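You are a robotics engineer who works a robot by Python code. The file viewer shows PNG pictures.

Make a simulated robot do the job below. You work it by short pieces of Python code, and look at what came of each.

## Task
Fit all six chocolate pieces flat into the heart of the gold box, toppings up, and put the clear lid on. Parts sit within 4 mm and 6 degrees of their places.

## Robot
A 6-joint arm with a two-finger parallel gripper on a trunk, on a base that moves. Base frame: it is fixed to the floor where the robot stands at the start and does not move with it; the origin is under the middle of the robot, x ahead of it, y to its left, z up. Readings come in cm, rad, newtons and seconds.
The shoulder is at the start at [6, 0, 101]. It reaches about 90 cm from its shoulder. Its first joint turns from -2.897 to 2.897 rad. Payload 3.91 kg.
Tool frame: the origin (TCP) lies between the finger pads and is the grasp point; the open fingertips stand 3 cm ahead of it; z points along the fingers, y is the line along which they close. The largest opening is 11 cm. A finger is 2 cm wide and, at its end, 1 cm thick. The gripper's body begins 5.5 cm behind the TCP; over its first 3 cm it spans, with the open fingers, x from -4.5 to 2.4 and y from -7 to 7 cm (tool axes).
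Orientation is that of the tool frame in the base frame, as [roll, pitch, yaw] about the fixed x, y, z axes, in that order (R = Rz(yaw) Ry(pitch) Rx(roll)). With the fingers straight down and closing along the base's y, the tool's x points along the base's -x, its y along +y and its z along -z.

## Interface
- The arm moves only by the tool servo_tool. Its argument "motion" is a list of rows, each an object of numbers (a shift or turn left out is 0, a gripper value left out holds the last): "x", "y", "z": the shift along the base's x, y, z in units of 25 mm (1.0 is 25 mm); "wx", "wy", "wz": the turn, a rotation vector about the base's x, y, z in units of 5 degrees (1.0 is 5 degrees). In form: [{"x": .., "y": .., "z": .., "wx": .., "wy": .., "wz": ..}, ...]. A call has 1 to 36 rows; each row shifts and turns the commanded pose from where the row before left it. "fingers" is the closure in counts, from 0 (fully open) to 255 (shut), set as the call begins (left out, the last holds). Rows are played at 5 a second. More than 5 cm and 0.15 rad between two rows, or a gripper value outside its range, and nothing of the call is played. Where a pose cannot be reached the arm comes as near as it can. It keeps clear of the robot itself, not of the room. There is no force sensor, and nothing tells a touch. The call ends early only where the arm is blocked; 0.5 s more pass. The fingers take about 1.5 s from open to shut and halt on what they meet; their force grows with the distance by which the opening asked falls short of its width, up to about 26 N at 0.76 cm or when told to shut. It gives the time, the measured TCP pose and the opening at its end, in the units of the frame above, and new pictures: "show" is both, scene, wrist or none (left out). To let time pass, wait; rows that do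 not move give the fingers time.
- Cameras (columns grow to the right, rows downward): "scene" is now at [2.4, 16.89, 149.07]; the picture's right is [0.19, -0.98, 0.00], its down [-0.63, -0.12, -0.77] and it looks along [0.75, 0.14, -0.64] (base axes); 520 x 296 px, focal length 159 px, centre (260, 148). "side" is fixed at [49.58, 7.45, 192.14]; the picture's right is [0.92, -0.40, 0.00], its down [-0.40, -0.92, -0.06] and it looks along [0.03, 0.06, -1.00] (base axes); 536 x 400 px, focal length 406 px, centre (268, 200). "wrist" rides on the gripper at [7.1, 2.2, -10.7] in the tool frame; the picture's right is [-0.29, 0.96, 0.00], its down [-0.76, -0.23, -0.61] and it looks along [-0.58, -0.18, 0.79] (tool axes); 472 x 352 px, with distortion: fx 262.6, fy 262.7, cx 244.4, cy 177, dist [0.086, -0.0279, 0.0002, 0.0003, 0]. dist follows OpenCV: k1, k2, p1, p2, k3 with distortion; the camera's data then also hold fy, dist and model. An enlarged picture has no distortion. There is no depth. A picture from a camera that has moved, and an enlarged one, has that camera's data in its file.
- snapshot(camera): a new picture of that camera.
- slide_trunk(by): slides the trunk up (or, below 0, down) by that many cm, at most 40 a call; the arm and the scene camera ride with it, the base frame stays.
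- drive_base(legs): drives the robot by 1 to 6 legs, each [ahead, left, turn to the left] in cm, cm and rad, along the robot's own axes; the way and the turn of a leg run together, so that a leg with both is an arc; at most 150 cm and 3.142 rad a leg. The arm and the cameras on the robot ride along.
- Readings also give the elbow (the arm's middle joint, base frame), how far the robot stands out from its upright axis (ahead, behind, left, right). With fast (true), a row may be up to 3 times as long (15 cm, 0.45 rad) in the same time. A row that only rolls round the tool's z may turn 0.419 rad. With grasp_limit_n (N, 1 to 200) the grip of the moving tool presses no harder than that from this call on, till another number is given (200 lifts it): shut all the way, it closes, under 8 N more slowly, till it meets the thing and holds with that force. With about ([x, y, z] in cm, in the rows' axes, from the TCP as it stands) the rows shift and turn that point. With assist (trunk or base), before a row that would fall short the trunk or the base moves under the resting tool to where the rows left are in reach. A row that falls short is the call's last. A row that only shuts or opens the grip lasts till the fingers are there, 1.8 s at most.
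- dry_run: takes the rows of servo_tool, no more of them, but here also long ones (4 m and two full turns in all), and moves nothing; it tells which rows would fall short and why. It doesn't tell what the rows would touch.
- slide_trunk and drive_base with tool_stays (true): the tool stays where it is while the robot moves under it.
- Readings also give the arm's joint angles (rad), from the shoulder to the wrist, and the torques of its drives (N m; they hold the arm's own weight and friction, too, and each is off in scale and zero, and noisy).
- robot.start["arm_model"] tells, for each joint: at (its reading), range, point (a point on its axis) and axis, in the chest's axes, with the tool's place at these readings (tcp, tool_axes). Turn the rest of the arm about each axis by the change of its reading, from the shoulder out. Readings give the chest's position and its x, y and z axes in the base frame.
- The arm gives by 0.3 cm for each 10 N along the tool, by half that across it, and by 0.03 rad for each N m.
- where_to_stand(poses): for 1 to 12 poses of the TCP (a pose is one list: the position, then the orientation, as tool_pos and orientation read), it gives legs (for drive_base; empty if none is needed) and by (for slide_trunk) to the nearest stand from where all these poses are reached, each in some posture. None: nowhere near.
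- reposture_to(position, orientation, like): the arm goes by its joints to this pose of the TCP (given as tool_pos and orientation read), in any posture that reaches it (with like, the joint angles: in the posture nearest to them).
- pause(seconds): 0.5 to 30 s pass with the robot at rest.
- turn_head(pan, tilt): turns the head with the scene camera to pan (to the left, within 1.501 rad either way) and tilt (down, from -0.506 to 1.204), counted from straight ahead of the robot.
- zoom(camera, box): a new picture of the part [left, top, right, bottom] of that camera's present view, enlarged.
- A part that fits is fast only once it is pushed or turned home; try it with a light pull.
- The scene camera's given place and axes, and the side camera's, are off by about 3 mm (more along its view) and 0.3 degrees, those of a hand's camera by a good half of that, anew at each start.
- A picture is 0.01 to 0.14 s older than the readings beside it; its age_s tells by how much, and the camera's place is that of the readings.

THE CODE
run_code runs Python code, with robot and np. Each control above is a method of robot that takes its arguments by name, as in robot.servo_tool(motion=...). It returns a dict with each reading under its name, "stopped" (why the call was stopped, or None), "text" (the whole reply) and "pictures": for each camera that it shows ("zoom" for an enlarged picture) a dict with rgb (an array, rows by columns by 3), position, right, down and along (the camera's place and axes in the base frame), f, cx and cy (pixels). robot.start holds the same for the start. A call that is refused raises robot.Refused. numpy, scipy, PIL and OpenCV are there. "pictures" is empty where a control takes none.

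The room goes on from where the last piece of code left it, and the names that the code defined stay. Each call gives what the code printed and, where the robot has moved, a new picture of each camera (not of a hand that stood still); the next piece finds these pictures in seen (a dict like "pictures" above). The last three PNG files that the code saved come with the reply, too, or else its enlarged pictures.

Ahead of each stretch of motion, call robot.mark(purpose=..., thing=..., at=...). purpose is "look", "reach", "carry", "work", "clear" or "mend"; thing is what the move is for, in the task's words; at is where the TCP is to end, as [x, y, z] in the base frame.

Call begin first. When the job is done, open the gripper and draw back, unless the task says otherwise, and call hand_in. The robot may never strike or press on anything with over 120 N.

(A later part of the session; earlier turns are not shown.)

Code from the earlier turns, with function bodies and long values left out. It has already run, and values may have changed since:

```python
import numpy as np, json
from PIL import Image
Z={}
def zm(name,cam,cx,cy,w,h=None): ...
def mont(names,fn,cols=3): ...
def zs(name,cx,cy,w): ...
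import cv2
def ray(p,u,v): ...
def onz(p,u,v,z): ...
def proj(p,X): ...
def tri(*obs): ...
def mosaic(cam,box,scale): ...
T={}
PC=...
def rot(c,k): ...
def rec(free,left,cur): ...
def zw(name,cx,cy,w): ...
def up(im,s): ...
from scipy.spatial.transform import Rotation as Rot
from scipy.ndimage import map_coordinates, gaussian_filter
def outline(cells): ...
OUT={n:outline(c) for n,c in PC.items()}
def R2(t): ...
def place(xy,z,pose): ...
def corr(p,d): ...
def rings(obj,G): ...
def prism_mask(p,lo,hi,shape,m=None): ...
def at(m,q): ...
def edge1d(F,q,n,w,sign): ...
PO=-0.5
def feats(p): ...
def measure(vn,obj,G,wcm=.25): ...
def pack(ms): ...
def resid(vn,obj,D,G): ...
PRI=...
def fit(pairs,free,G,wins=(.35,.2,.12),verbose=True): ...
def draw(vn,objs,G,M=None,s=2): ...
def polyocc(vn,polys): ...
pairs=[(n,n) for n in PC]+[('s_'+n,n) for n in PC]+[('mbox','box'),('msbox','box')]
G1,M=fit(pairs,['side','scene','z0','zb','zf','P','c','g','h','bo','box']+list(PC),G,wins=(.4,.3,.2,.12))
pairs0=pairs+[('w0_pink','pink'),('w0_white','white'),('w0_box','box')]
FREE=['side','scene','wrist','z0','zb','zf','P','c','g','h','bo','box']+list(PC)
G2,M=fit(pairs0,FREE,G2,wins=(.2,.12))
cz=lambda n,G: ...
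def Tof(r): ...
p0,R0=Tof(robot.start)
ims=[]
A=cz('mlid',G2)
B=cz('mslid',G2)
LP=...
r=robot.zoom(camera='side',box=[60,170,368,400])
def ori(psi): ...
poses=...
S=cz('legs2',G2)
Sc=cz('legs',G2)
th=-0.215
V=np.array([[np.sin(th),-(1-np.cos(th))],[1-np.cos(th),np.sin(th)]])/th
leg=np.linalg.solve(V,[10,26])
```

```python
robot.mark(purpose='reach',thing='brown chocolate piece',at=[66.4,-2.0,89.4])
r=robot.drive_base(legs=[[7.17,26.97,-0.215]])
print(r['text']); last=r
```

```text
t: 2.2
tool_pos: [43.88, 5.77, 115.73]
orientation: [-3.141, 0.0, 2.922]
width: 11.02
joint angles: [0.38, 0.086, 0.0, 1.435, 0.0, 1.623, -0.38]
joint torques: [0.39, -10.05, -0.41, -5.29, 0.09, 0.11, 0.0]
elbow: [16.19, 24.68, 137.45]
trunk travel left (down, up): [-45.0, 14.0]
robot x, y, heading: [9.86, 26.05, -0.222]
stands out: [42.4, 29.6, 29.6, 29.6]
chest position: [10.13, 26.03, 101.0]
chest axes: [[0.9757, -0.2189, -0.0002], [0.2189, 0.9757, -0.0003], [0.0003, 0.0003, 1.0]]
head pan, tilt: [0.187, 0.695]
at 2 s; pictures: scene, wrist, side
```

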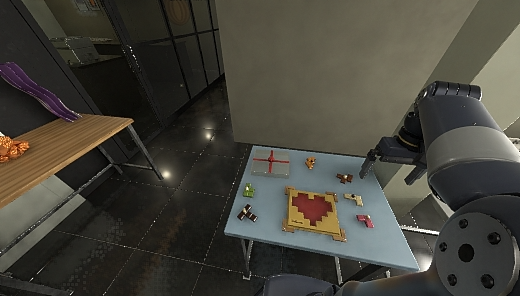

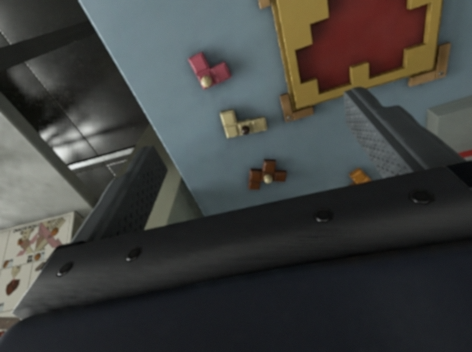

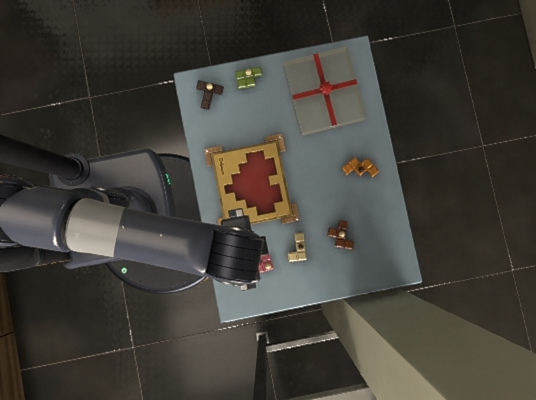

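```python
def camM(p): return Rot.from_matrix(np.array([p['right'],p['down'],p['along']]).T).as_matrix()
ms=[];
for rr in (robot.start,last):
    pp,RR=Tof(rr); w=rr['pictures']['wrist'] if 'wrist' in rr['pictures'] else seen['wrist']
    ms.append((RR.T@(w['position']-pp),RR.T@camM(w))); print(ms[-1][0].round(3),Rot.from_matrix(ms[-1][1]).as_rotvec().round(4))
MP=np.mean([m[0] for m in ms],0); MR=Rot.from_matrix([m[1] for m in ms]).mean().as_matrix()
def tool_of(p):
    R=camM(p)@MR.T; return np.array(p['position'])-R@MP,R
def cz(vn,G):
    p=Z[vn]; k=p.get('stop')
    if k in G and p['cam']=='wrist':
        t,R=tool_of(p); d=G[k]; dR=Rot.from_rotvec(d[3:]).as_matrix()
        q=dict(p); q['position']=t+d[:3]+dR@(p['position']-t)
        for a in('right','down','along'): q[a]=dR@p[a]
        p=q
    elif k in G:
        p=corr(p,G[k])
    return corr(p,G[p['cam']])
def hand_mask(p,t,R,w,shape):
    m=np.zeros(shape[:2],np.uint8)
    def bx(x0,x1,y0,y1,z0,z1,y1b=None):
        y1b=y1 if y1b is None else y1b
        lo=np.array([[x0,y0,z1],[x1,y0,z1],[x1,y1,z1],[x0,y1,z1]])@R.T+t; hi=np.array([[x0,y0,z0],[x1,y0,z0],[x1,y1b,z0],[x0,y1b,z0]])@R.T+t
        prism_mask(p,lo,hi,shape,m)
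    for s in(1,-1):
        bx(-1.2,1.2,s*(w/2-.15),s*(w/2+1.2),.4,3.15,s*(w/2+1.5)); bx(-1.3,1.3,s*(w/2-.15),s*(w/2+2.1),-5.5,.8,s*(w/2+2.6))
    bx(-2.6,2.5,-7.5,5,-7,-5.4)
    if p['cam']!='wrist': bx(-4.5,2.5,-7.5,7.5,-14,-5.4); bx(4,10,-1,5.5,-14,-9)
    return m
import types
src_measure=measure
def _corr_view(vn,G): return cz(vn,G)
def resid(vn,obj,D,G):
    p=cz(vn,G); R=rings(obj,G); o=[]
    for r,A in D.items():
        i=A[:,0].astype(int); X=R[r][i-1]+(R[r][i]-R[r][i-1])*A[:,1:2]
        o.append(((proj(p,X)-A[:,2:4])*A[:,4:6]).sum(1)/A[:,6])
    return np.concatenate(o) if o else np.zeros(0)
def measure(vn,obj,G,wcm=.25):
    p=cz(vn,G); feats(Z[vn]); p['_F']=Z[vn]['_F']; Z['_tmp']=dict(p,cam='_none'); H=dict(G); H['_none']=np.zeros(6)
    return src_measure('_tmp',obj,H,wcm)
def draw(vn,objs,G,M=None,s=2,occ=False):
    p=cz(vn,G); im=up(Z[vn]['rgb'],s).copy()
    for o in objs:
        for r,X in rings(o,G).items():
            cv2.polylines(im,[np.round(((proj(p,X)+PO+.5)*s-.5)*8).astype(np.int32)],True,(0,255,255),1,cv2.LINE_AA,shift=3)
    for v,o,D in (M or []):
        if v==vn:
            for A in D.values():
                for a in A: cv2.circle(im,tuple(np.round((a[2:4]+PO+.5)*s-.5).astype(int)),2,(255,255,0),-1)
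    if occ and 'occ' in Z[vn]:
        cs,_=cv2.findContours(cv2.resize(Z[vn]['occ'],im.shape[1::-1]),cv2.RETR_LIST,cv2.CHAIN_APPROX_SIMPLE); cv2.drawContours(im,cs,-1,(255,0,255),1)
    return im
def look(name,cam,X,G,stop,width,margin=.25,minw=None):
    """enlarged picture of the points X, with hand mask"""
    base=robot.snapshot(camera=cam)['pictures'][cam]; H,W=base['rgb'].shape[:2]
    q=proj(corr(base,G[cam]),X); lo=np.clip(q.min(0),0,[W,H]); hi=np.clip(q.max(0),0,[W,H]); c=(lo+hi)/2
    w=min(W,max((hi-lo)[0]*(1+margin),(hi-lo)[1]*(1+margin)*W/H,minw or W/6)); h=w*H/W
    cx=min(max(c[0],w/2),W-w/2); cy=min(max(c[1],h/2),H-h/2)
    p=robot.zoom(camera=cam,box=[max(0,cx-w/2),max(0,cy-h/2),min(W,cx+w/2),min(H,cy+h/2)])['pictures']['zoom']
    p['cam']=cam; p['stop']=stop; Z[name]=p
    wp=base if cam=='wrist' else robot.snapshot(camera='wrist')['pictures']['wrist']
    t,R=tool_of(wp); p['tool']=(t,R)
    p['occ']=hand_mask(corr(p,G[cam]),t,R,width,p['rgb'].shape)
    return p
def allpts(o,G): return np.vstack(list(rings(o,G).values()))
NPRI=np.array([.08,.08,.08,.001,.001,.001])
def newstop(k,G): G[k]=np.zeros(6); PRI[k]=NPRI
for n in Z:
    if n.startswith('w0'): Z[n]['stop']='n0'
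    elif Z[n].get('cam')=='scene': Z[n]['stop']='c0'
for k in('n0','n1','c0','c1'): newstop(k,G2)
pairs1=[]
for o in('pink','white','brown','box'):
    look('w1_'+o,'wrist',allpts(o,G2),G2,'n1',11.0); pairs1.append(('w1_'+o,o))
for o in list(PC)+['box']:
    look('s1_'+o,'scene',allpts(o,G2),G2,'c1',11.0,minw=44); pairs1.append(('s1_'+o,o))
G3,M=fit(pairs1,['n1','c1'],G2,wins=(.5,.35,.2))
FREE=['side','scene','wrist','n0','n1','c0','c1','z0','zb','zf','P','c','g','h','bo','box']+list(PC)
G3,M=fit(pairs0+pairs1,FREE,G3,wins=(.2,.12))
Image.fromarray(np.vstack([np.hstack([draw(n,[n[3:]],G3,M,1.5,True) for n in r]) for r in (['w1_pink','w1_white'],['w1_brown','w1_box'])])).save('a.png')
```

```text
[  7.141   2.132 -10.589] [-0.4479 -0.6073  1.7888]
[  7.057   2.138 -10.761] [-0.4481 -0.6091  1.7905]
w1_pink pink 34 mad 0.124 | w1_white white 46 mad 0.009 | w1_brown brown 44 mad 0.011 | w1_box box 163 mad 0.015 | s1_dark dark 53 mad 0.008 | s1_green green 35 mad 0.006 | s1_orange orange 36 mad 0.008 | s1_brown brown 39 mad 0.009 | s1_white white 35 mad 0.015 | s1_pink pink 34 mad 0.009 | s1_box box 291 mad 0.012 | 
n1 [-1.180e-02 -1.205e-01 -1.033e-01  2.000e-04  5.000e-04 -1.000e-04]
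c1 [ 0.0232 -0.0987 -0.0349 -0.0007  0.0005  0.0002]
dark dark 46 mad 0.006 | green green 46 mad 0.007 | orange orange 60 mad 0.004 | brown brown 45 mad 0.007 | white white 50 mad 0.004 | pink pink 40 mad 0.011 | s_dark dark 40 mad 0.012 | s_green green 33 mad 0.011 | s_orange orange 37 mad 0.009 | s_brown brown 42 mad 0.011 | s_white white 35 mad 0.005 | s_pink pink 20 mad 0.006 | mbox box 156 mad 0.009 | msbox box 296 mad 0.012 | w0_pink pink 36 mad 0.003 | w0_white white 30 mad 0.004 | w0_box box 119 mad 0.013 | w1_pink pink 17 mad 0.007 | w1_white white 46 mad 0.009 | w1_brown brown 44 mad 0.004 | w1_box box 173 mad 0.010 | s1_dark dark 55 mad 0.004 | s1_green green 36 mad 0.004 | s1_orange orange 37 mad 0.004 | s1_brown brown 35 mad 0.005 | s1_white white 35 mad 0.016 | s1_pink pink 34 mad 0.010 | s1_box box 291 mad 0.008 | 
side [ 0.0841 -0.1565  0.0792 -0.0002 -0.0003  0.0006]
scene [-0.081   0.0778 -0.2358 -0.003  -0.0035  0.0036]
wrist [-0.0401  0.0329  0.0392  0.003   0.0014  0.0005]
n0 [0.0096 0.0335 0.0409 0.0003 0.     0.0001]
n1 [-0.0145 -0.042  -0.0386  0.      0.0003 -0.0001]
c0 [ 0.0054  0.0386  0.0003  0.0002 -0.0004  0.    ]
c1 [-0.0111 -0.0331 -0.0045 -0.0003  0.0003  0.0001]
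z0 [85.014]
zb [86.243]
zf [85.428]
P [2.39]
c [0.033]
g [0.062]
h [0.871]
bo [8.359 9.565]
box [ 50.113  19.327 -12.229]
dark [ 50.249  47.738 -36.958]
green [ 61.246  47.09  -12.038]
orange [77.973 11.452 16.658]
brown [ 66.472  -1.957 -33.504]
white [ 55.373  -0.688 -16.849]
pink [45.611 -1.849 -6.226]
at 2 s; pictures: a.png
```

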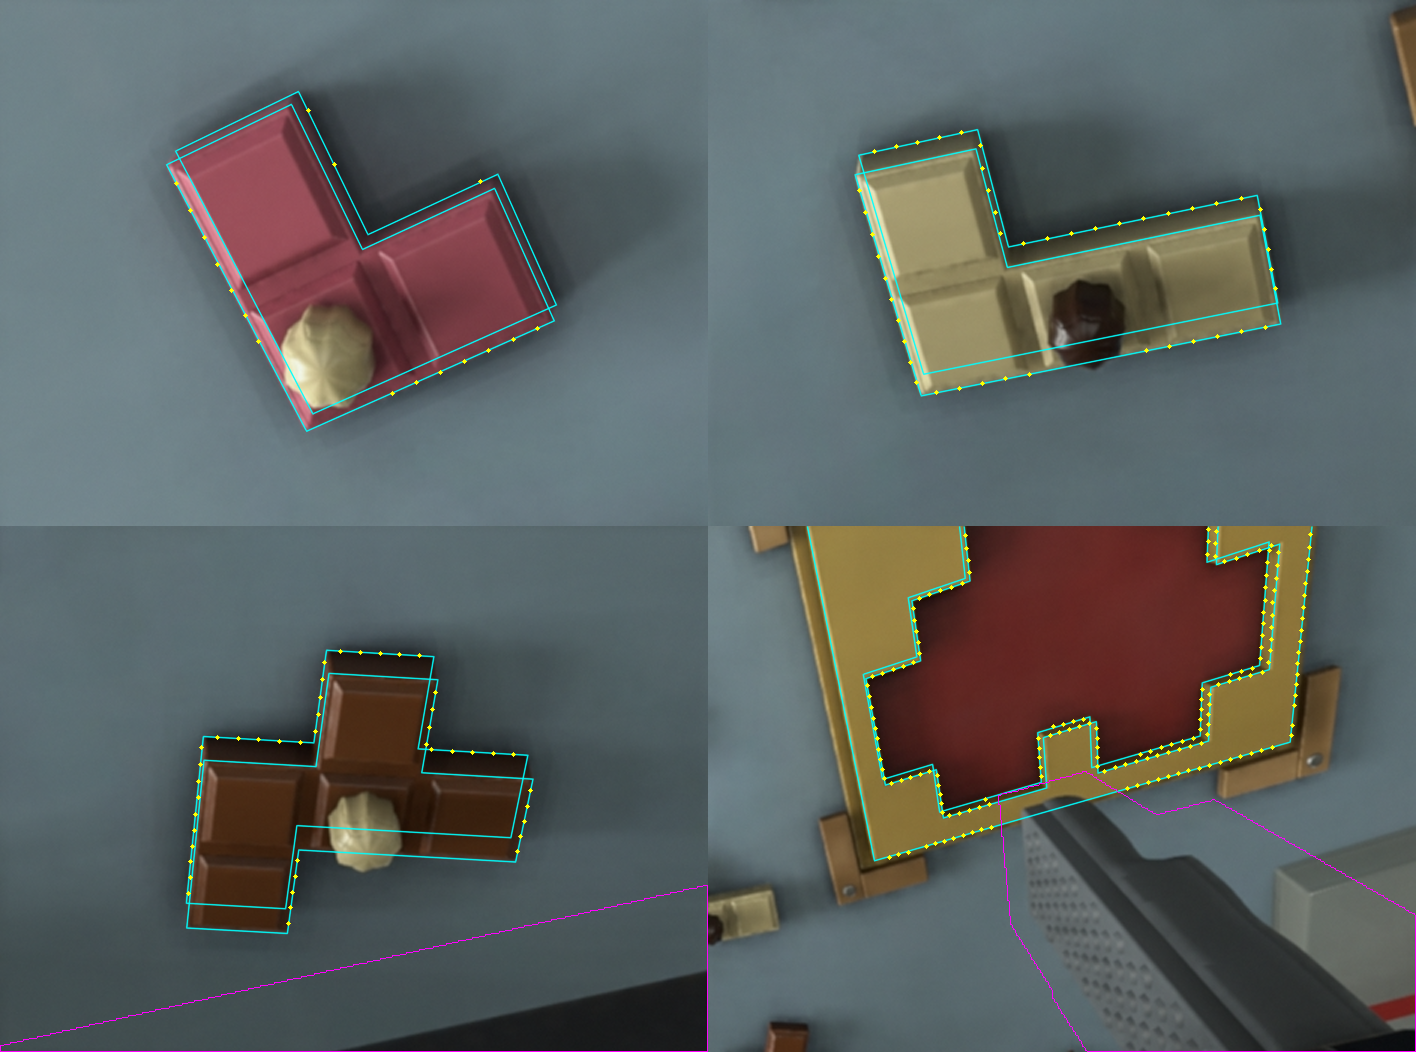

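```python
old=Z['w1_pink']
print({k:v for k,v in old.items() if k not in('rgb','_F','occ','tool')})
print({k:v for k,v in Z['w1_white'].items() if k not in('rgb','_F','occ','tool')})
look('w1_pink','wrist',allpts('pink',G3),G3,'n1',11.0)
print({k:v for k,v in Z['w1_pink'].items() if k not in('rgb','_F','occ','tool')})
print(np.abs(old['rgb'].astype(int)-Z['w1_pink']['rgb']).mean())
print(resid('w1_pink','pink',pack(measure('w1_pink','pink',G3,.25)),G3).round(2))
Image.fromarray(np.hstack([draw('w1_pink',['pink'],G3,None,1.5),up(old['rgb'],1.5)])).save('a.png')
r=robot.snapshot(camera='wrist'); print(r['text'], r.keys())
```

```text
{'position': array([ 37.46,   9.4 , 126.49]), 'right': array([ 0.493 ,  0.87  , -0.0027]), 'down': array([ 0.6911, -0.3898,  0.6087]), 'along': array([ 0.5285, -0.302 , -0.7935]), 'f': 1594.9, 'cx': 447.9, 'cy': 811.5, 'age_s': 0.031, 'cam': 'wrist', 'stop': 'n1'}
{'position': array([ 37.46,   9.4 , 126.49]), 'right': array([ 0.493 ,  0.87  , -0.0027]), 'down': array([ 0.6911, -0.3898,  0.6087]), 'along': array([ 0.5285, -0.302 , -0.7935]), 'f': 1578.9, 'cx': 245.6, 'cy': 497.8, 'age_s': 0.031, 'cam': 'wrist', 'stop': 'n1'}
{'position': array([ 37.46,   9.4 , 126.49]), 'right': array([ 0.493 ,  0.87  , -0.0027]), 'down': array([ 0.6911, -0.3898,  0.6087]), 'along': array([ 0.5285, -0.302 , -0.7935]), 'f': 1594.9, 'cx': 445.5, 'cy': 811.8, 'age_s': 0.031, 'cam': 'wrist', 'stop': 'n1'}
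7.342278719397363
[-0.   -0.01 -0.01 -0.01 -0.01 -0.01 -0.01 -0.01 -0.   -0.01 -0.01 -0.01
 -0.   -0.    0.12  0.12  0.12  0.12  0.12  0.13  0.13  0.13  0.13  0.15
  0.16  0.16  0.16  0.16  0.17  0.18  0.17  0.17  0.18  0.19]
taken dict_keys(['stopped', 'text', 'taken', 'pictures'])
at 2 s; pictures: a.png
```

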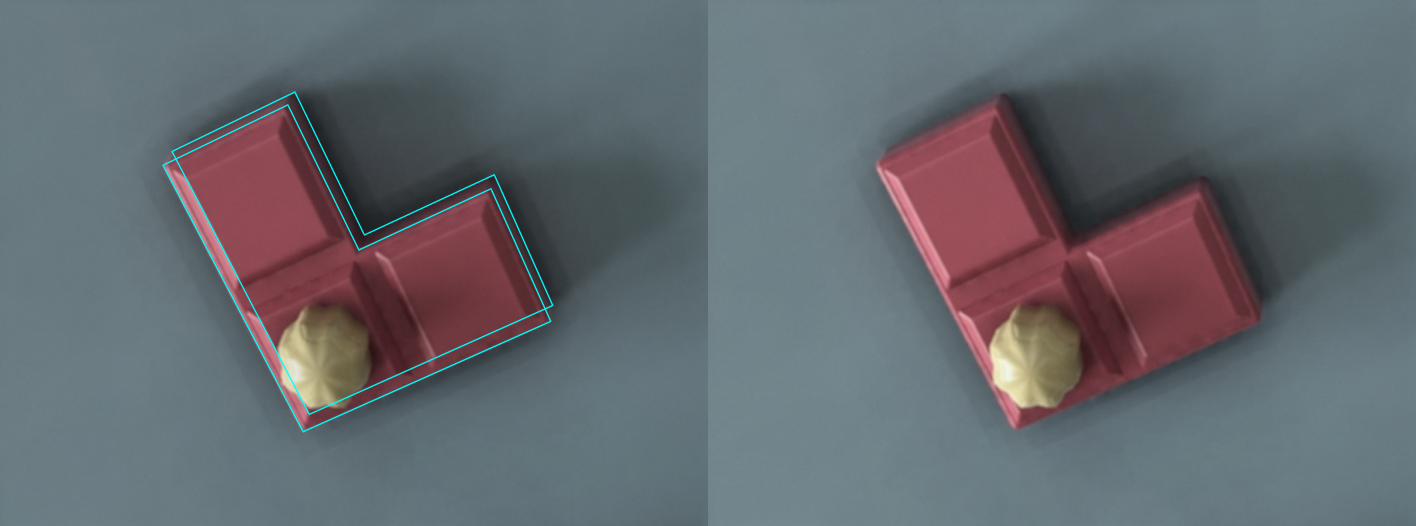

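```python
def feats(p):
    if '_F2' not in p:
        im=p['rgb'].astype(float)
        sm=lambda a: gaussian_filter(a,1.0)
        r,g,b=[sm(im[...,i]) for i in range(3)]
        p['_F']=dict(rb=300*(r-b)/(r+g+b+60),g=g,lum=(r+g+b)/3,rgb=np.dstack([r,g,b])); p['_F2']=1
    return p['_F']
G3,M=fit(pairs0+pairs1,FREE,G3,wins=(.2,.12))
RD=np.diag([-1.,1,-1])
def Rpsi(psi): return Rot.from_euler('z',psi,degrees=True).as_matrix()@RD
def psi_of(R): A=R@RD; return np.degrees(np.arctan2(A[1,0]-A[0,1],A[0,0]+A[1,1]))
def now():
    return tool_of(robot.snapshot(camera='wrist')['pictures']['wrist'])
t,R=now(); print(t,psi_of(R),R[:,2])
CMD=np.r_[t,psi_of(R)]
LOG=[]
def plan(wps,start,vmax=4.0,wmax=7.5,rad=3.0,acc=1.6,vend=None):
    """rows through waypoints [x,y,z,psi], corners rounded, eased; vmax in cm a row"""
    Pn=[np.array(start,float)]+[np.array(w,float) for w in wps]
    sc=np.array([1,1,1,vmax/wmax]); ln=lambda d: max(np.linalg.norm(d[:3]),abs(d[3])*sc[3])
    pts=[Pn[0]]
    for i in range(1,len(Pn)-1):
        a,b,c=Pn[i-1:i+2]; ra=min(rad/max(ln(a-b),1e-6),.5); rc=min(rad/max(ln(c-b),1e-6),.5)
        p0=b+(a-b)*ra; p2=b+(c-b)*rc
        pts+=[(1-s)**2*p0+2*s*(1-s)*b+s*s*p2 for s in np.linspace(0,1,12)]
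    pts.append(Pn[-1]); pts=np.array(pts)
    s=np.r_[0,np.cumsum([ln(d)+1e-9 for d in np.diff(pts,axis=0)])]; L=s[-1]
    ss=np.linspace(0,L,400); v=np.minimum(vmax,np.minimum(np.sqrt(2*acc*ss+(.4*acc)**2),np.sqrt(2*acc*(L-ss)+(.3*acc)**2)))
    tt=np.r_[0,np.cumsum(np.diff(ss)/((v[1:]+v[:-1])/2))]; n=max(1,int(np.ceil(tt[-1])))
    sk=np.interp(np.linspace(0,tt[-1],n+1),tt,ss)
    Q=np.array([np.interp(sk,s,pts[:,k]) for k in range(4)]).T
    return [dict(x=float(d[0]/2.5),y=float(d[1]/2.5),z=float(d[2]/2.5),wz=float(d[3]/5)) for d in np.diff(Q,axis=0)]
def cnt(w): return int(round(255*(1-w/11.02)))
def go(wps,fingers=None,tilt=None,extra={},**kw):
    global CMD,last
    rows=plan(wps,CMD,**kw)
    if tilt is not None:
        rows[-1]['wx']=float(np.degrees(tilt[0])/5); rows[-1]['wy']=float(np.degrees(tilt[1])/5)
    if fingers is not None:
        for r in rows: r['fingers']=fingers
    last=robot.servo_tool(motion=rows,**extra); CMD=np.array(wps[-1],float)
    report(len(rows)); return last
def report(n=0):
    w=robot.snapshot(camera='wrist')['pictures']['wrist']; t,R=tool_of(w)
    LOG.append((CMD.copy(),last,w))
    print('rows',n,'stopped',last['stopped'],'t',last['t'],'width',last['width'],'| cmd',CMD.round(2),'| cam-tool',t.round(2),round(psi_of(R),2),'zaxis',R[:2,2].round(4),'| read',last['tool_pos'],last['orientation'],'q',last['joint angles'],'tq',last['joint torques'])
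b=G3['brown']
rows=plan([[b[0],b[1],94,np.degrees(b[2])]],CMD)
print(robot.dry_run(motion=rows)['text'])
```

```text
dark dark 51 mad 0.028 | green green 46 mad 0.008 | orange orange 60 mad 0.009 | brown brown 51 mad 0.011 | white white 50 mad 0.017 | pink pink 40 mad 0.010 | s_dark dark 32 mad 0.031 | s_green green 33 mad 0.009 | s_orange orange 37 mad 0.011 | s_brown brown 42 mad 0.006 | s_white white 35 mad 0.012 | s_pink pink 26 mad 0.007 | mbox box 156 mad 0.008 | msbox box 296 mad 0.012 | w0_pink pink 36 mad 0.006 | w0_white white 30 mad 0.010 | w0_box box 119 mad 0.014 | w1_pink pink 29 mad 0.005 | w1_white white 46 mad 0.015 | w1_brown brown 44 mad 0.009 | w1_box box 173 mad 0.010 | s1_dark dark 54 mad 0.027 | s1_green green 36 mad 0.007 | s1_orange orange 39 mad 0.006 | s1_brown brown 34 mad 0.015 | s1_white white 35 mad 0.008 | s1_pink pink 34 mad 0.010 | s1_box box 291 mad 0.009 | 
side [ 1.259e-01 -1.603e-01  5.170e-02 -1.000e-04 -7.000e-04  8.000e-04]
scene [-0.0911  0.0762 -0.2474 -0.0029 -0.0036  0.0037]
wrist [-0.0458  0.0257  0.0349  0.0029  0.0018  0.0008]
n0 [ 0.0089  0.0355  0.0366  0.0003 -0.      0.0001]
n1 [-0.0162 -0.0446 -0.035   0.0001  0.0003  0.    ]
c0 [ 0.0038  0.0487  0.0133  0.0003 -0.0004 -0.0001]
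c1 [-0.0102 -0.0433 -0.0176 -0.0004  0.0002  0.0002]
z0 [85.061]
zb [86.257]
zf [85.444]
P [2.39]
c [0.035]
g [0.047]
h [0.807]
bo [8.36  9.566]
box [ 50.111  19.341 -12.233]
dark [ 50.251  47.757 -37.011]
green [ 61.255  47.096 -12.059]
orange [77.976 11.457 16.687]
brown [ 66.478  -1.956 -33.509]
white [ 55.366  -0.686 -16.814]
pink [45.605 -1.842 -6.255]
[ 43.92320108   5.75362652 115.82044057] -12.639282679074896 [ 3.26396155e-04 -9.15892227e-04 -9.99999527e-01]
every row is in reach
at 2 s; pictures: scene, wrist, side
```

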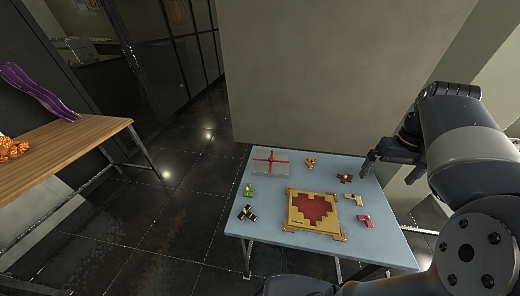

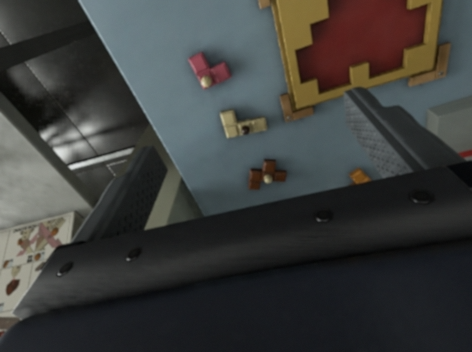

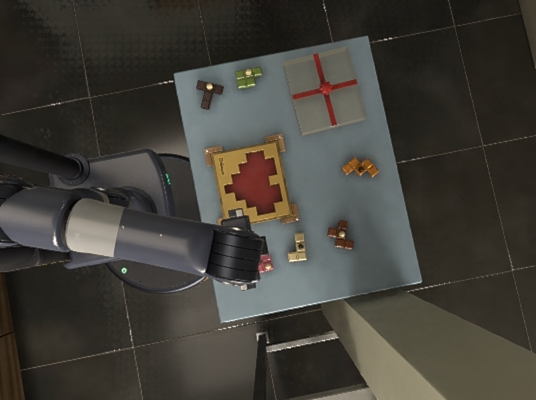

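```python
def go(wps,fingers=None,tilt=None,extra={},**kw):
    global CMD,last
    rows=plan(wps,CMD,**kw)
    if tilt is not None:
        rows[-1]['wx']=float(np.degrees(tilt[0])/5); rows[-1]['wy']=float(np.degrees(tilt[1])/5)
    ex=dict(extra)
    if fingers is not None: ex['fingers']=fingers
    last=robot.servo_tool(motion=rows,**ex); CMD=np.array(wps[-1],float)
    report(len(rows)); return last
b=G3['brown']; psi=np.degrees(b[2])
robot.mark(purpose='reach',thing='brown chocolate piece',at=[float(b[0]),float(b[1]),89.3])
go([[b[0]-1,b[1],98,psi],[b[0],b[1],92.5,psi]],fingers=cnt(3.0),rad=5)
print(last['text'])
```

```text
rows 11 stopped None t 5.4 width 3.02 | cmd [ 66.48  -1.96  92.5  -33.51] | cam-tool [66.29 -2.13 92.28] -33.23 zaxis [-0.0003  0.0022] | read [66.3, -2.19, 92.28] [3.14, -0.003, 2.561] q [0.271, 0.88, 0.0, 1.018, 0.0, 1.246, 0.089] tq [0.67, -25.37, -0.23, -4.46, 0.13, 0.1, -0.07]
t: 5.4
tool_pos: [66.3, -2.19, 92.28]
orientation: [3.14, -0.003, 2.561]
width: 3.02
joint angles: [0.271, 0.88, 0.0, 1.018, 0.0, 1.246, 0.089]
joint torques: [0.67, -25.37, -0.23, -4.46, 0.13, 0.1, -0.07]
elbow: [38.9, 12.35, 126.46]
joints allow a turn about the tool's z of: [2.793, -2.967]
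trunk travel left (down, up): [-45.0, 14.0]
robot x, y, heading: [9.86, 26.04, -0.222]
stands out: [65.8, 29.6, 29.6, 29.6]
chest position: [10.26, 26.11, 100.98]
chest axes: [[0.9758, -0.2188, -0.001], [0.2188, 0.9758, -0.0001], [0.001, -0.0001, 1.0]]
head pan, tilt: [0.187, 0.695]
at 5 s; pictures: scene, wrist, side
```

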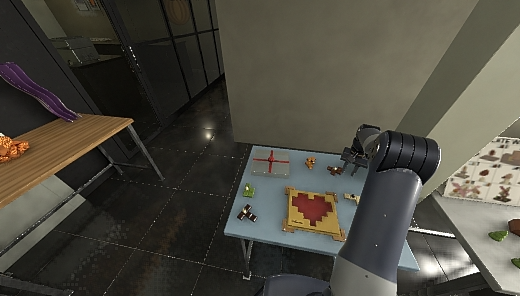

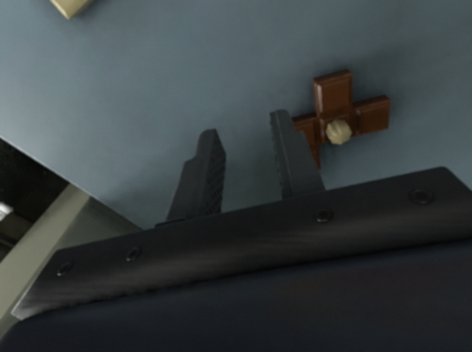

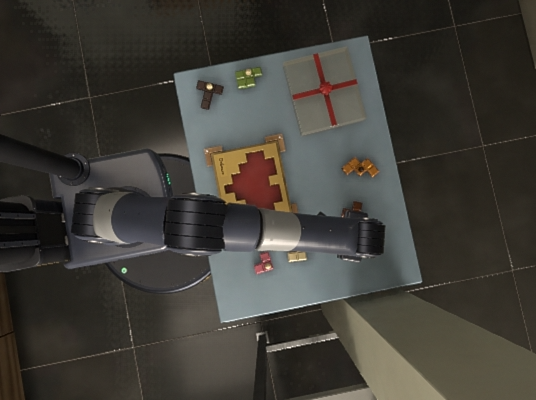

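```python
w=robot.snapshot(camera='wrist')['pictures']['wrist']; wc=corr(w,G3['wrist'])
print('expected knob px',proj(wc,[[*G3['brown'][:2],87.2]]),'seen knob',onz(wc,340,131,87.0))
newstop('n2',G3); newstop('c2',G3)
a=zw('w2_b',338,118,150)
b=zm('t1','side',330,215,160)
c=zs('t2',330,185,110)
Image.fromarray(up(a['rgb'],2)).save('a.png');Image.fromarray(up(b['rgb'],2)).save('b.png');Image.fromarray(up(c['rgb'],2)).save('c.png')
```

```text
expected knob px [[249.2819727  119.88609238]] seen knob [71.71586825  1.21112769 87.        ]
at 5 s; pictures: a.png, b.png, c.png
```

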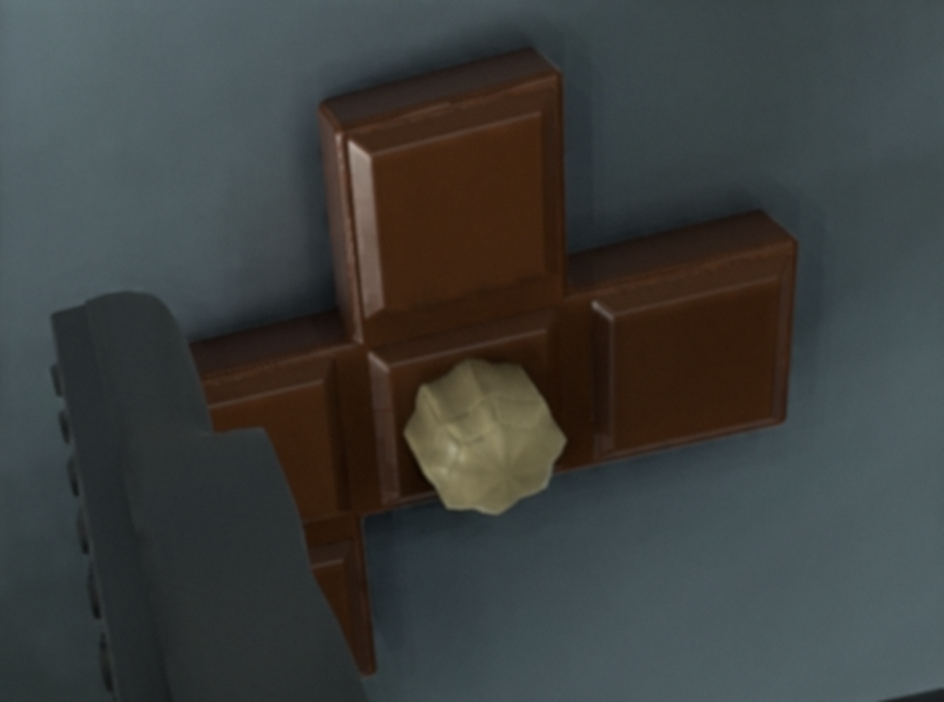

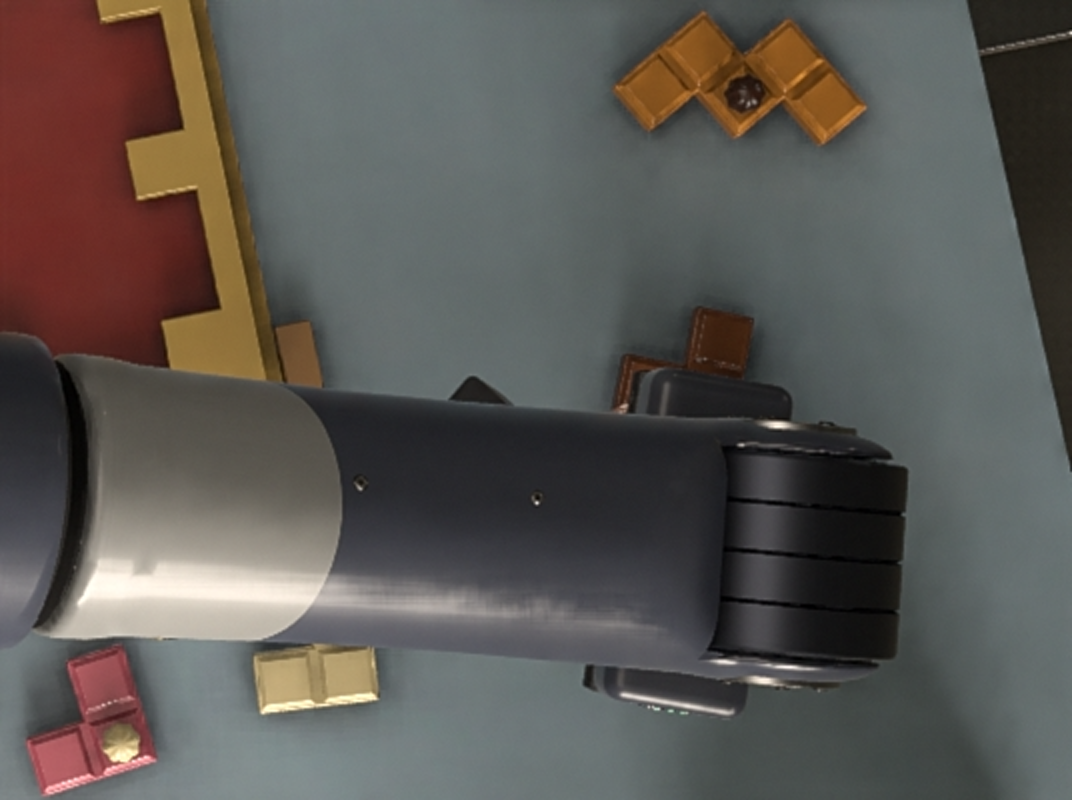

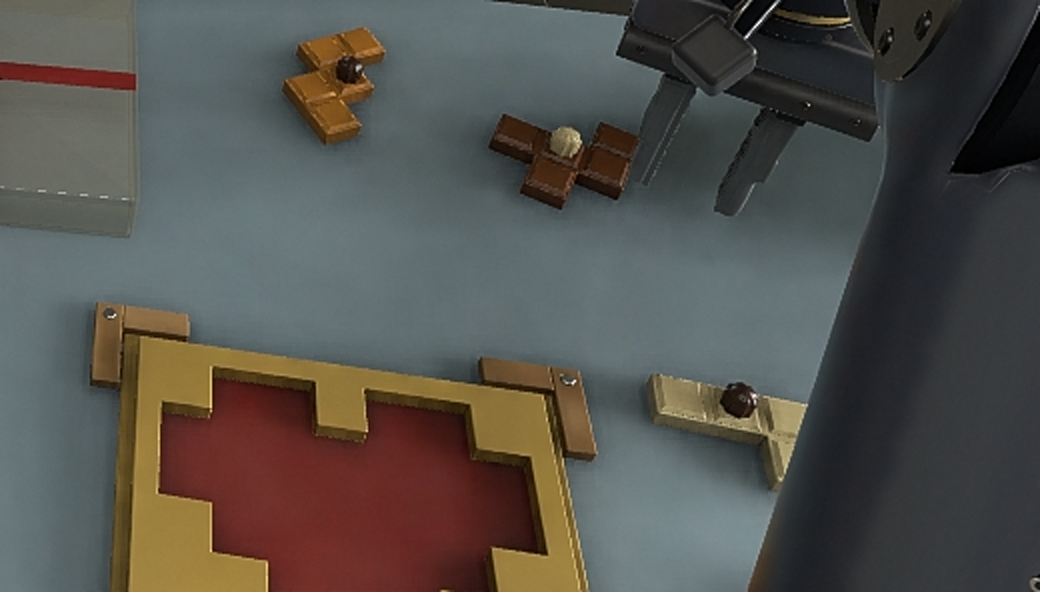

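```python
OUT['brown0']=OUT['brown']; G3['brown0']=G3['brown'].copy()
pairsA=[(v,'brown0' if o=='brown' else o) for v,o in pairs0+pairs1]
G3['brown']=np.array([71.7,1.2,G3['brown'][2]])
look('w2_brown','wrist',allpts('brown',G3),G3,'n2',3.02)
p2=[('w2_brown','brown')]
for o in ['brown','orange','box','green','dark']:
    look('s2_'+o,'scene',allpts(o,G3),G3,'c2',3.02,minw=44); p2.append(('s2_'+o,o))
look('w2_white','wrist',allpts('white',G3),G3,'n2',3.02); p2.append(('w2_white','white'))
G4,M=fit(p2,['brown','c2'],G3,wins=(.4,.25,.15))
FREE=['side','scene','wrist','n0','n1','n2','c0','c1','c2','z0','zb','zf','P','c','g','h','bo','box','brown0']+list(PC)
G4,M=fit(pairsA+p2,FREE,G4,wins=(.15,.1))
t,R=now()
look('w2_f','wrist',np.array([[x,y,z] for x in(-1,1) for y in(-2.5,2.5) for z in(1,3)])@R.T+t,G4,'n2',3.02)
def drawfing(vn,G,w,s=2):
    im=up(Z[vn]['rgb'],s).copy(); t,R=Z[vn]['tool']; p=corr(Z[vn],G[Z[vn]['cam']])
    for sy in(1,-1):
        X=np.array([[1,w/2*sy,-3],[1,w/2*sy,3],[-1,w/2*sy,3],[-1,w/2*sy,-3],[-1,w/2*sy,3],[-1,(w/2+1)*sy,3],[1,(w/2+1)*sy,3],[1,w/2*sy,3]])@R.T+t
        cv2.polylines(im,[np.round(proj(p,X)*s*8).astype(np.int32)],False,(0,255,255),1,cv2.LINE_AA,shift=3)
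    return im
gam=lambda im,g=.6:(255*(im/255.)**g).astype(np.uint8)
look('s2_f','scene',np.array([[x,y,z] for x in(-1,1) for y in(-2.5,2.5) for z in(-1,3)])@R.T+t,G4,'c2',3.02,minw=30)
Image.fromarray(np.hstack([draw('w2_brown',['brown'],G4,M,1.6,True),draw('w2_white',['white'],G4,M,1.6,True)])).save('a.png')
Image.fromarray(gam(drawfing('w2_f',G4,3.02,2.5))).save('b.png');Image.fromarray(gam(drawfing('s2_f',G4,3.02,2))).save('c.png')
```

```text
w2_brown brown 28 mad 0.021 | s2_brown brown 30 mad 0.013 | s2_orange orange 38 mad 0.013 | s2_box box 290 mad 0.008 | s2_green green 36 mad 0.010 | s2_dark dark 55 mad 0.024 | w2_white white 5 mad 0.029 | 
brown [ 71.916   1.033 -35.993]
c2 [-0.0168 -0.0259  0.0225 -0.0005  0.0004 -0.0002]
dark dark 55 mad 0.025 | green green 46 mad 0.007 | orange orange 60 mad 0.010 | brown brown0 44 mad 0.008 | white white 50 mad 0.020 | pink pink 40 mad 0.012 | s_dark dark 33 mad 0.034 | s_green green 33 mad 0.016 | s_orange orange 37 mad 0.015 | s_brown brown0 42 mad 0.008 | s_white white 35 mad 0.013 | s_pink pink 25 mad 0.007 | mbox box 156 mad 0.008 | msbox box 301 mad 0.011 | w0_pink pink 36 mad 0.005 | w0_white white 30 mad 0.012 | w0_box box 119 mad 0.014 | w1_pink pink 30 mad 0.008 | w1_white white 45 mad 0.017 | w1_brown brown0 44 mad 0.008 | w1_box box 173 mad 0.011 | s1_dark dark 54 mad 0.026 | s1_green green 36 mad 0.005 | s1_orange orange 39 mad 0.010 | s1_brown brown0 34 mad 0.014 | s1_white white 35 mad 0.011 | s1_pink pink 34 mad 0.013 | s1_box box 291 mad 0.007 | w2_brown brown 31 mad 0.014 | s2_brown brown 30 mad 0.013 | s2_orange orange 39 mad 0.015 | s2_box box 290 mad 0.007 | s2_green green 36 mad 0.009 | s2_dark dark 55 mad 0.026 | w2_white white 5 mad 0.024 | 
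side [ 2.510e-02 -1.578e-01  1.530e-02 -1.000e-04  4.000e-04  9.000e-04]
scene [-0.1281  0.0761 -0.2394 -0.003  -0.003   0.0035]
wrist [-0.0635  0.0236  0.0395  0.0028  0.0019  0.0008]
n0 [ 0.0095  0.0259  0.0241  0.0003  0.     -0.0001]
n1 [-0.01   -0.0484 -0.0421  0.0001  0.0002 -0.0002]
n2 [-0.0028  0.0117  0.0191  0.     -0.0001  0.0003]
c0 [ 0.0138  0.0537 -0.0047  0.0004 -0.0004  0.0001]
c1 [-0.0076 -0.0327 -0.0199 -0.0002  0.0001  0.0003]
c2 [-0.0154 -0.0156  0.0203 -0.0003  0.0002 -0.0003]
z0 [85.031]
zb [86.225]
zf [85.398]
P [2.391]
c [0.037]
g [0.048]
h [0.797]
bo [8.365 9.568]
box [ 50.128  19.332 -12.237]
brown0 [ 66.5    -1.982 -33.527]
dark [ 50.267  47.756 -36.936]
green [ 61.289  47.099 -12.08 ]
orange [78.022 11.437 16.665]
brown [ 71.952   1.02  -35.787]
white [ 55.382  -0.71  -16.85 ]
pink [45.617 -1.864 -6.237]
at 5 s; pictures: a.png, b.png, c.png
```

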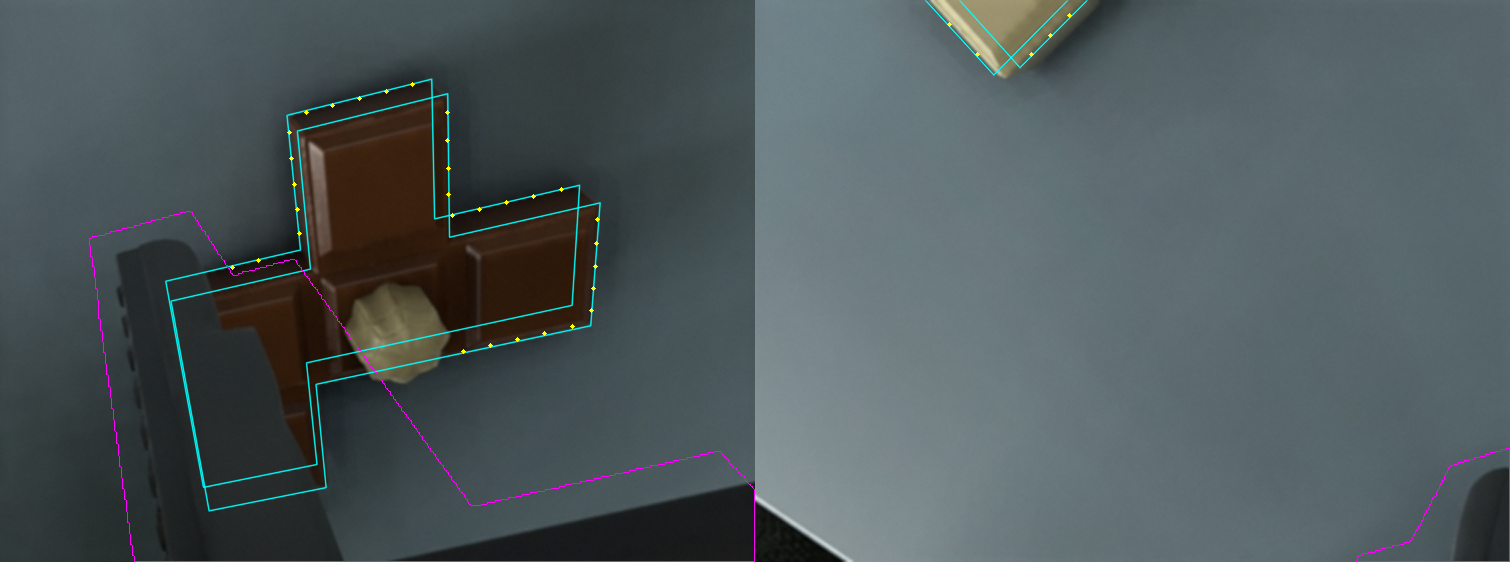

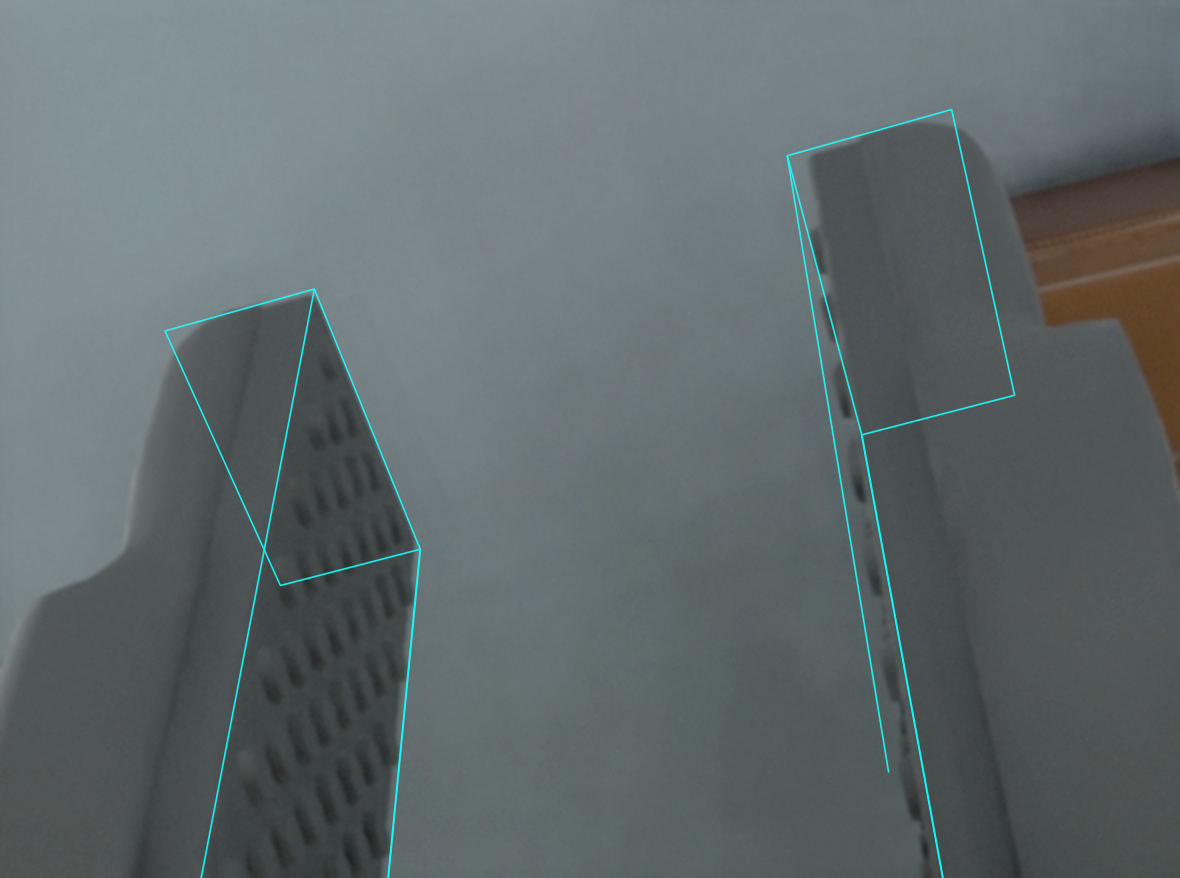

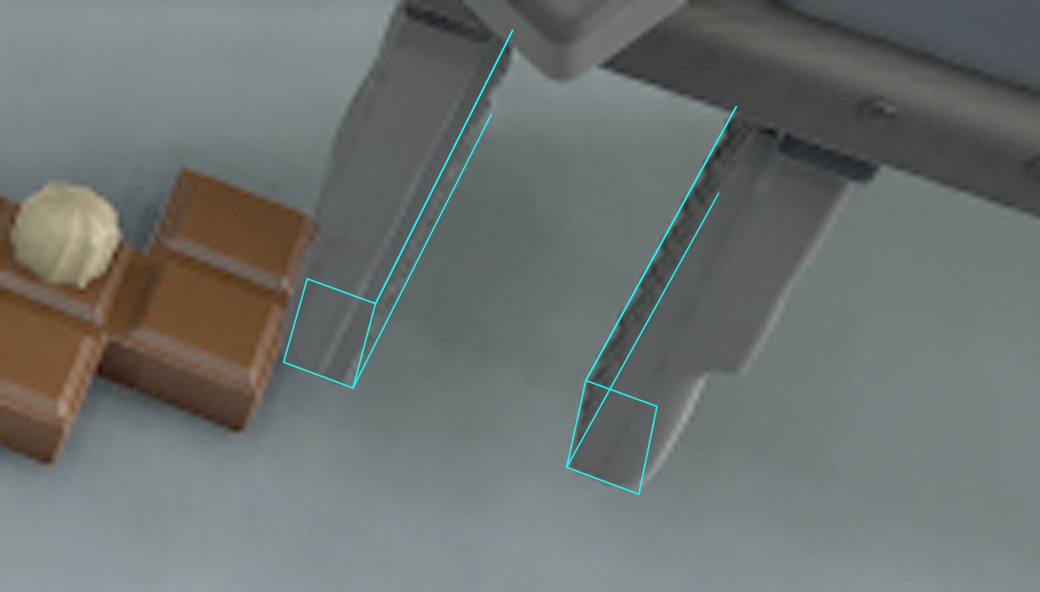

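```python
def sync():
    global CMD
    t,R=now(); ps=psi_of(R); CMD=np.r_[t,CMD[3]+(ps-CMD[3]+180)%360-180]
sync()
b=G4['brown']; psi=np.degrees(b[2])
robot.mark(purpose='reach',thing='brown chocolate piece',at=[float(b[0]),float(b[1]),89.35])
go([[b[0],b[1],92.0,psi],[b[0],b[1],89.4,psi]],rad=1.3,vmax=2.5,acc=1.0)
newstop('n3',G4);newstop('c3',G4)
look('w3','wrist',allpts('brown',G4),G4,'n3',3.02)
look('s3','scene',allpts('brown',G4),G4,'c3',3.02,minw=30)
Image.fromarray(gam(draw('w3',['brown'],G4,None,2.5))).save('a.png');Image.fromarray(gam(drawfing('s3',G4,3.02,2))).save('b.png')
```

```text
rows 6 stopped None t 6.9 width 3.02 | cmd [ 71.95   1.02  89.4  -35.79] | cam-tool [72.03  0.95 89.57] -36.11 zaxis [-0.0016  0.0022] | read [72.09, 0.94, 89.65] [-3.138, -0.004, 2.513] q [0.182, 1.019, 0.0, 0.84, 0.0, 1.286, 0.229] tq [0.42, -28.06, -0.17, -4.71, 0.28, -0.03, -0.01]
at 7 s; pictures: scene, wrist, side, a.png, b.png
```

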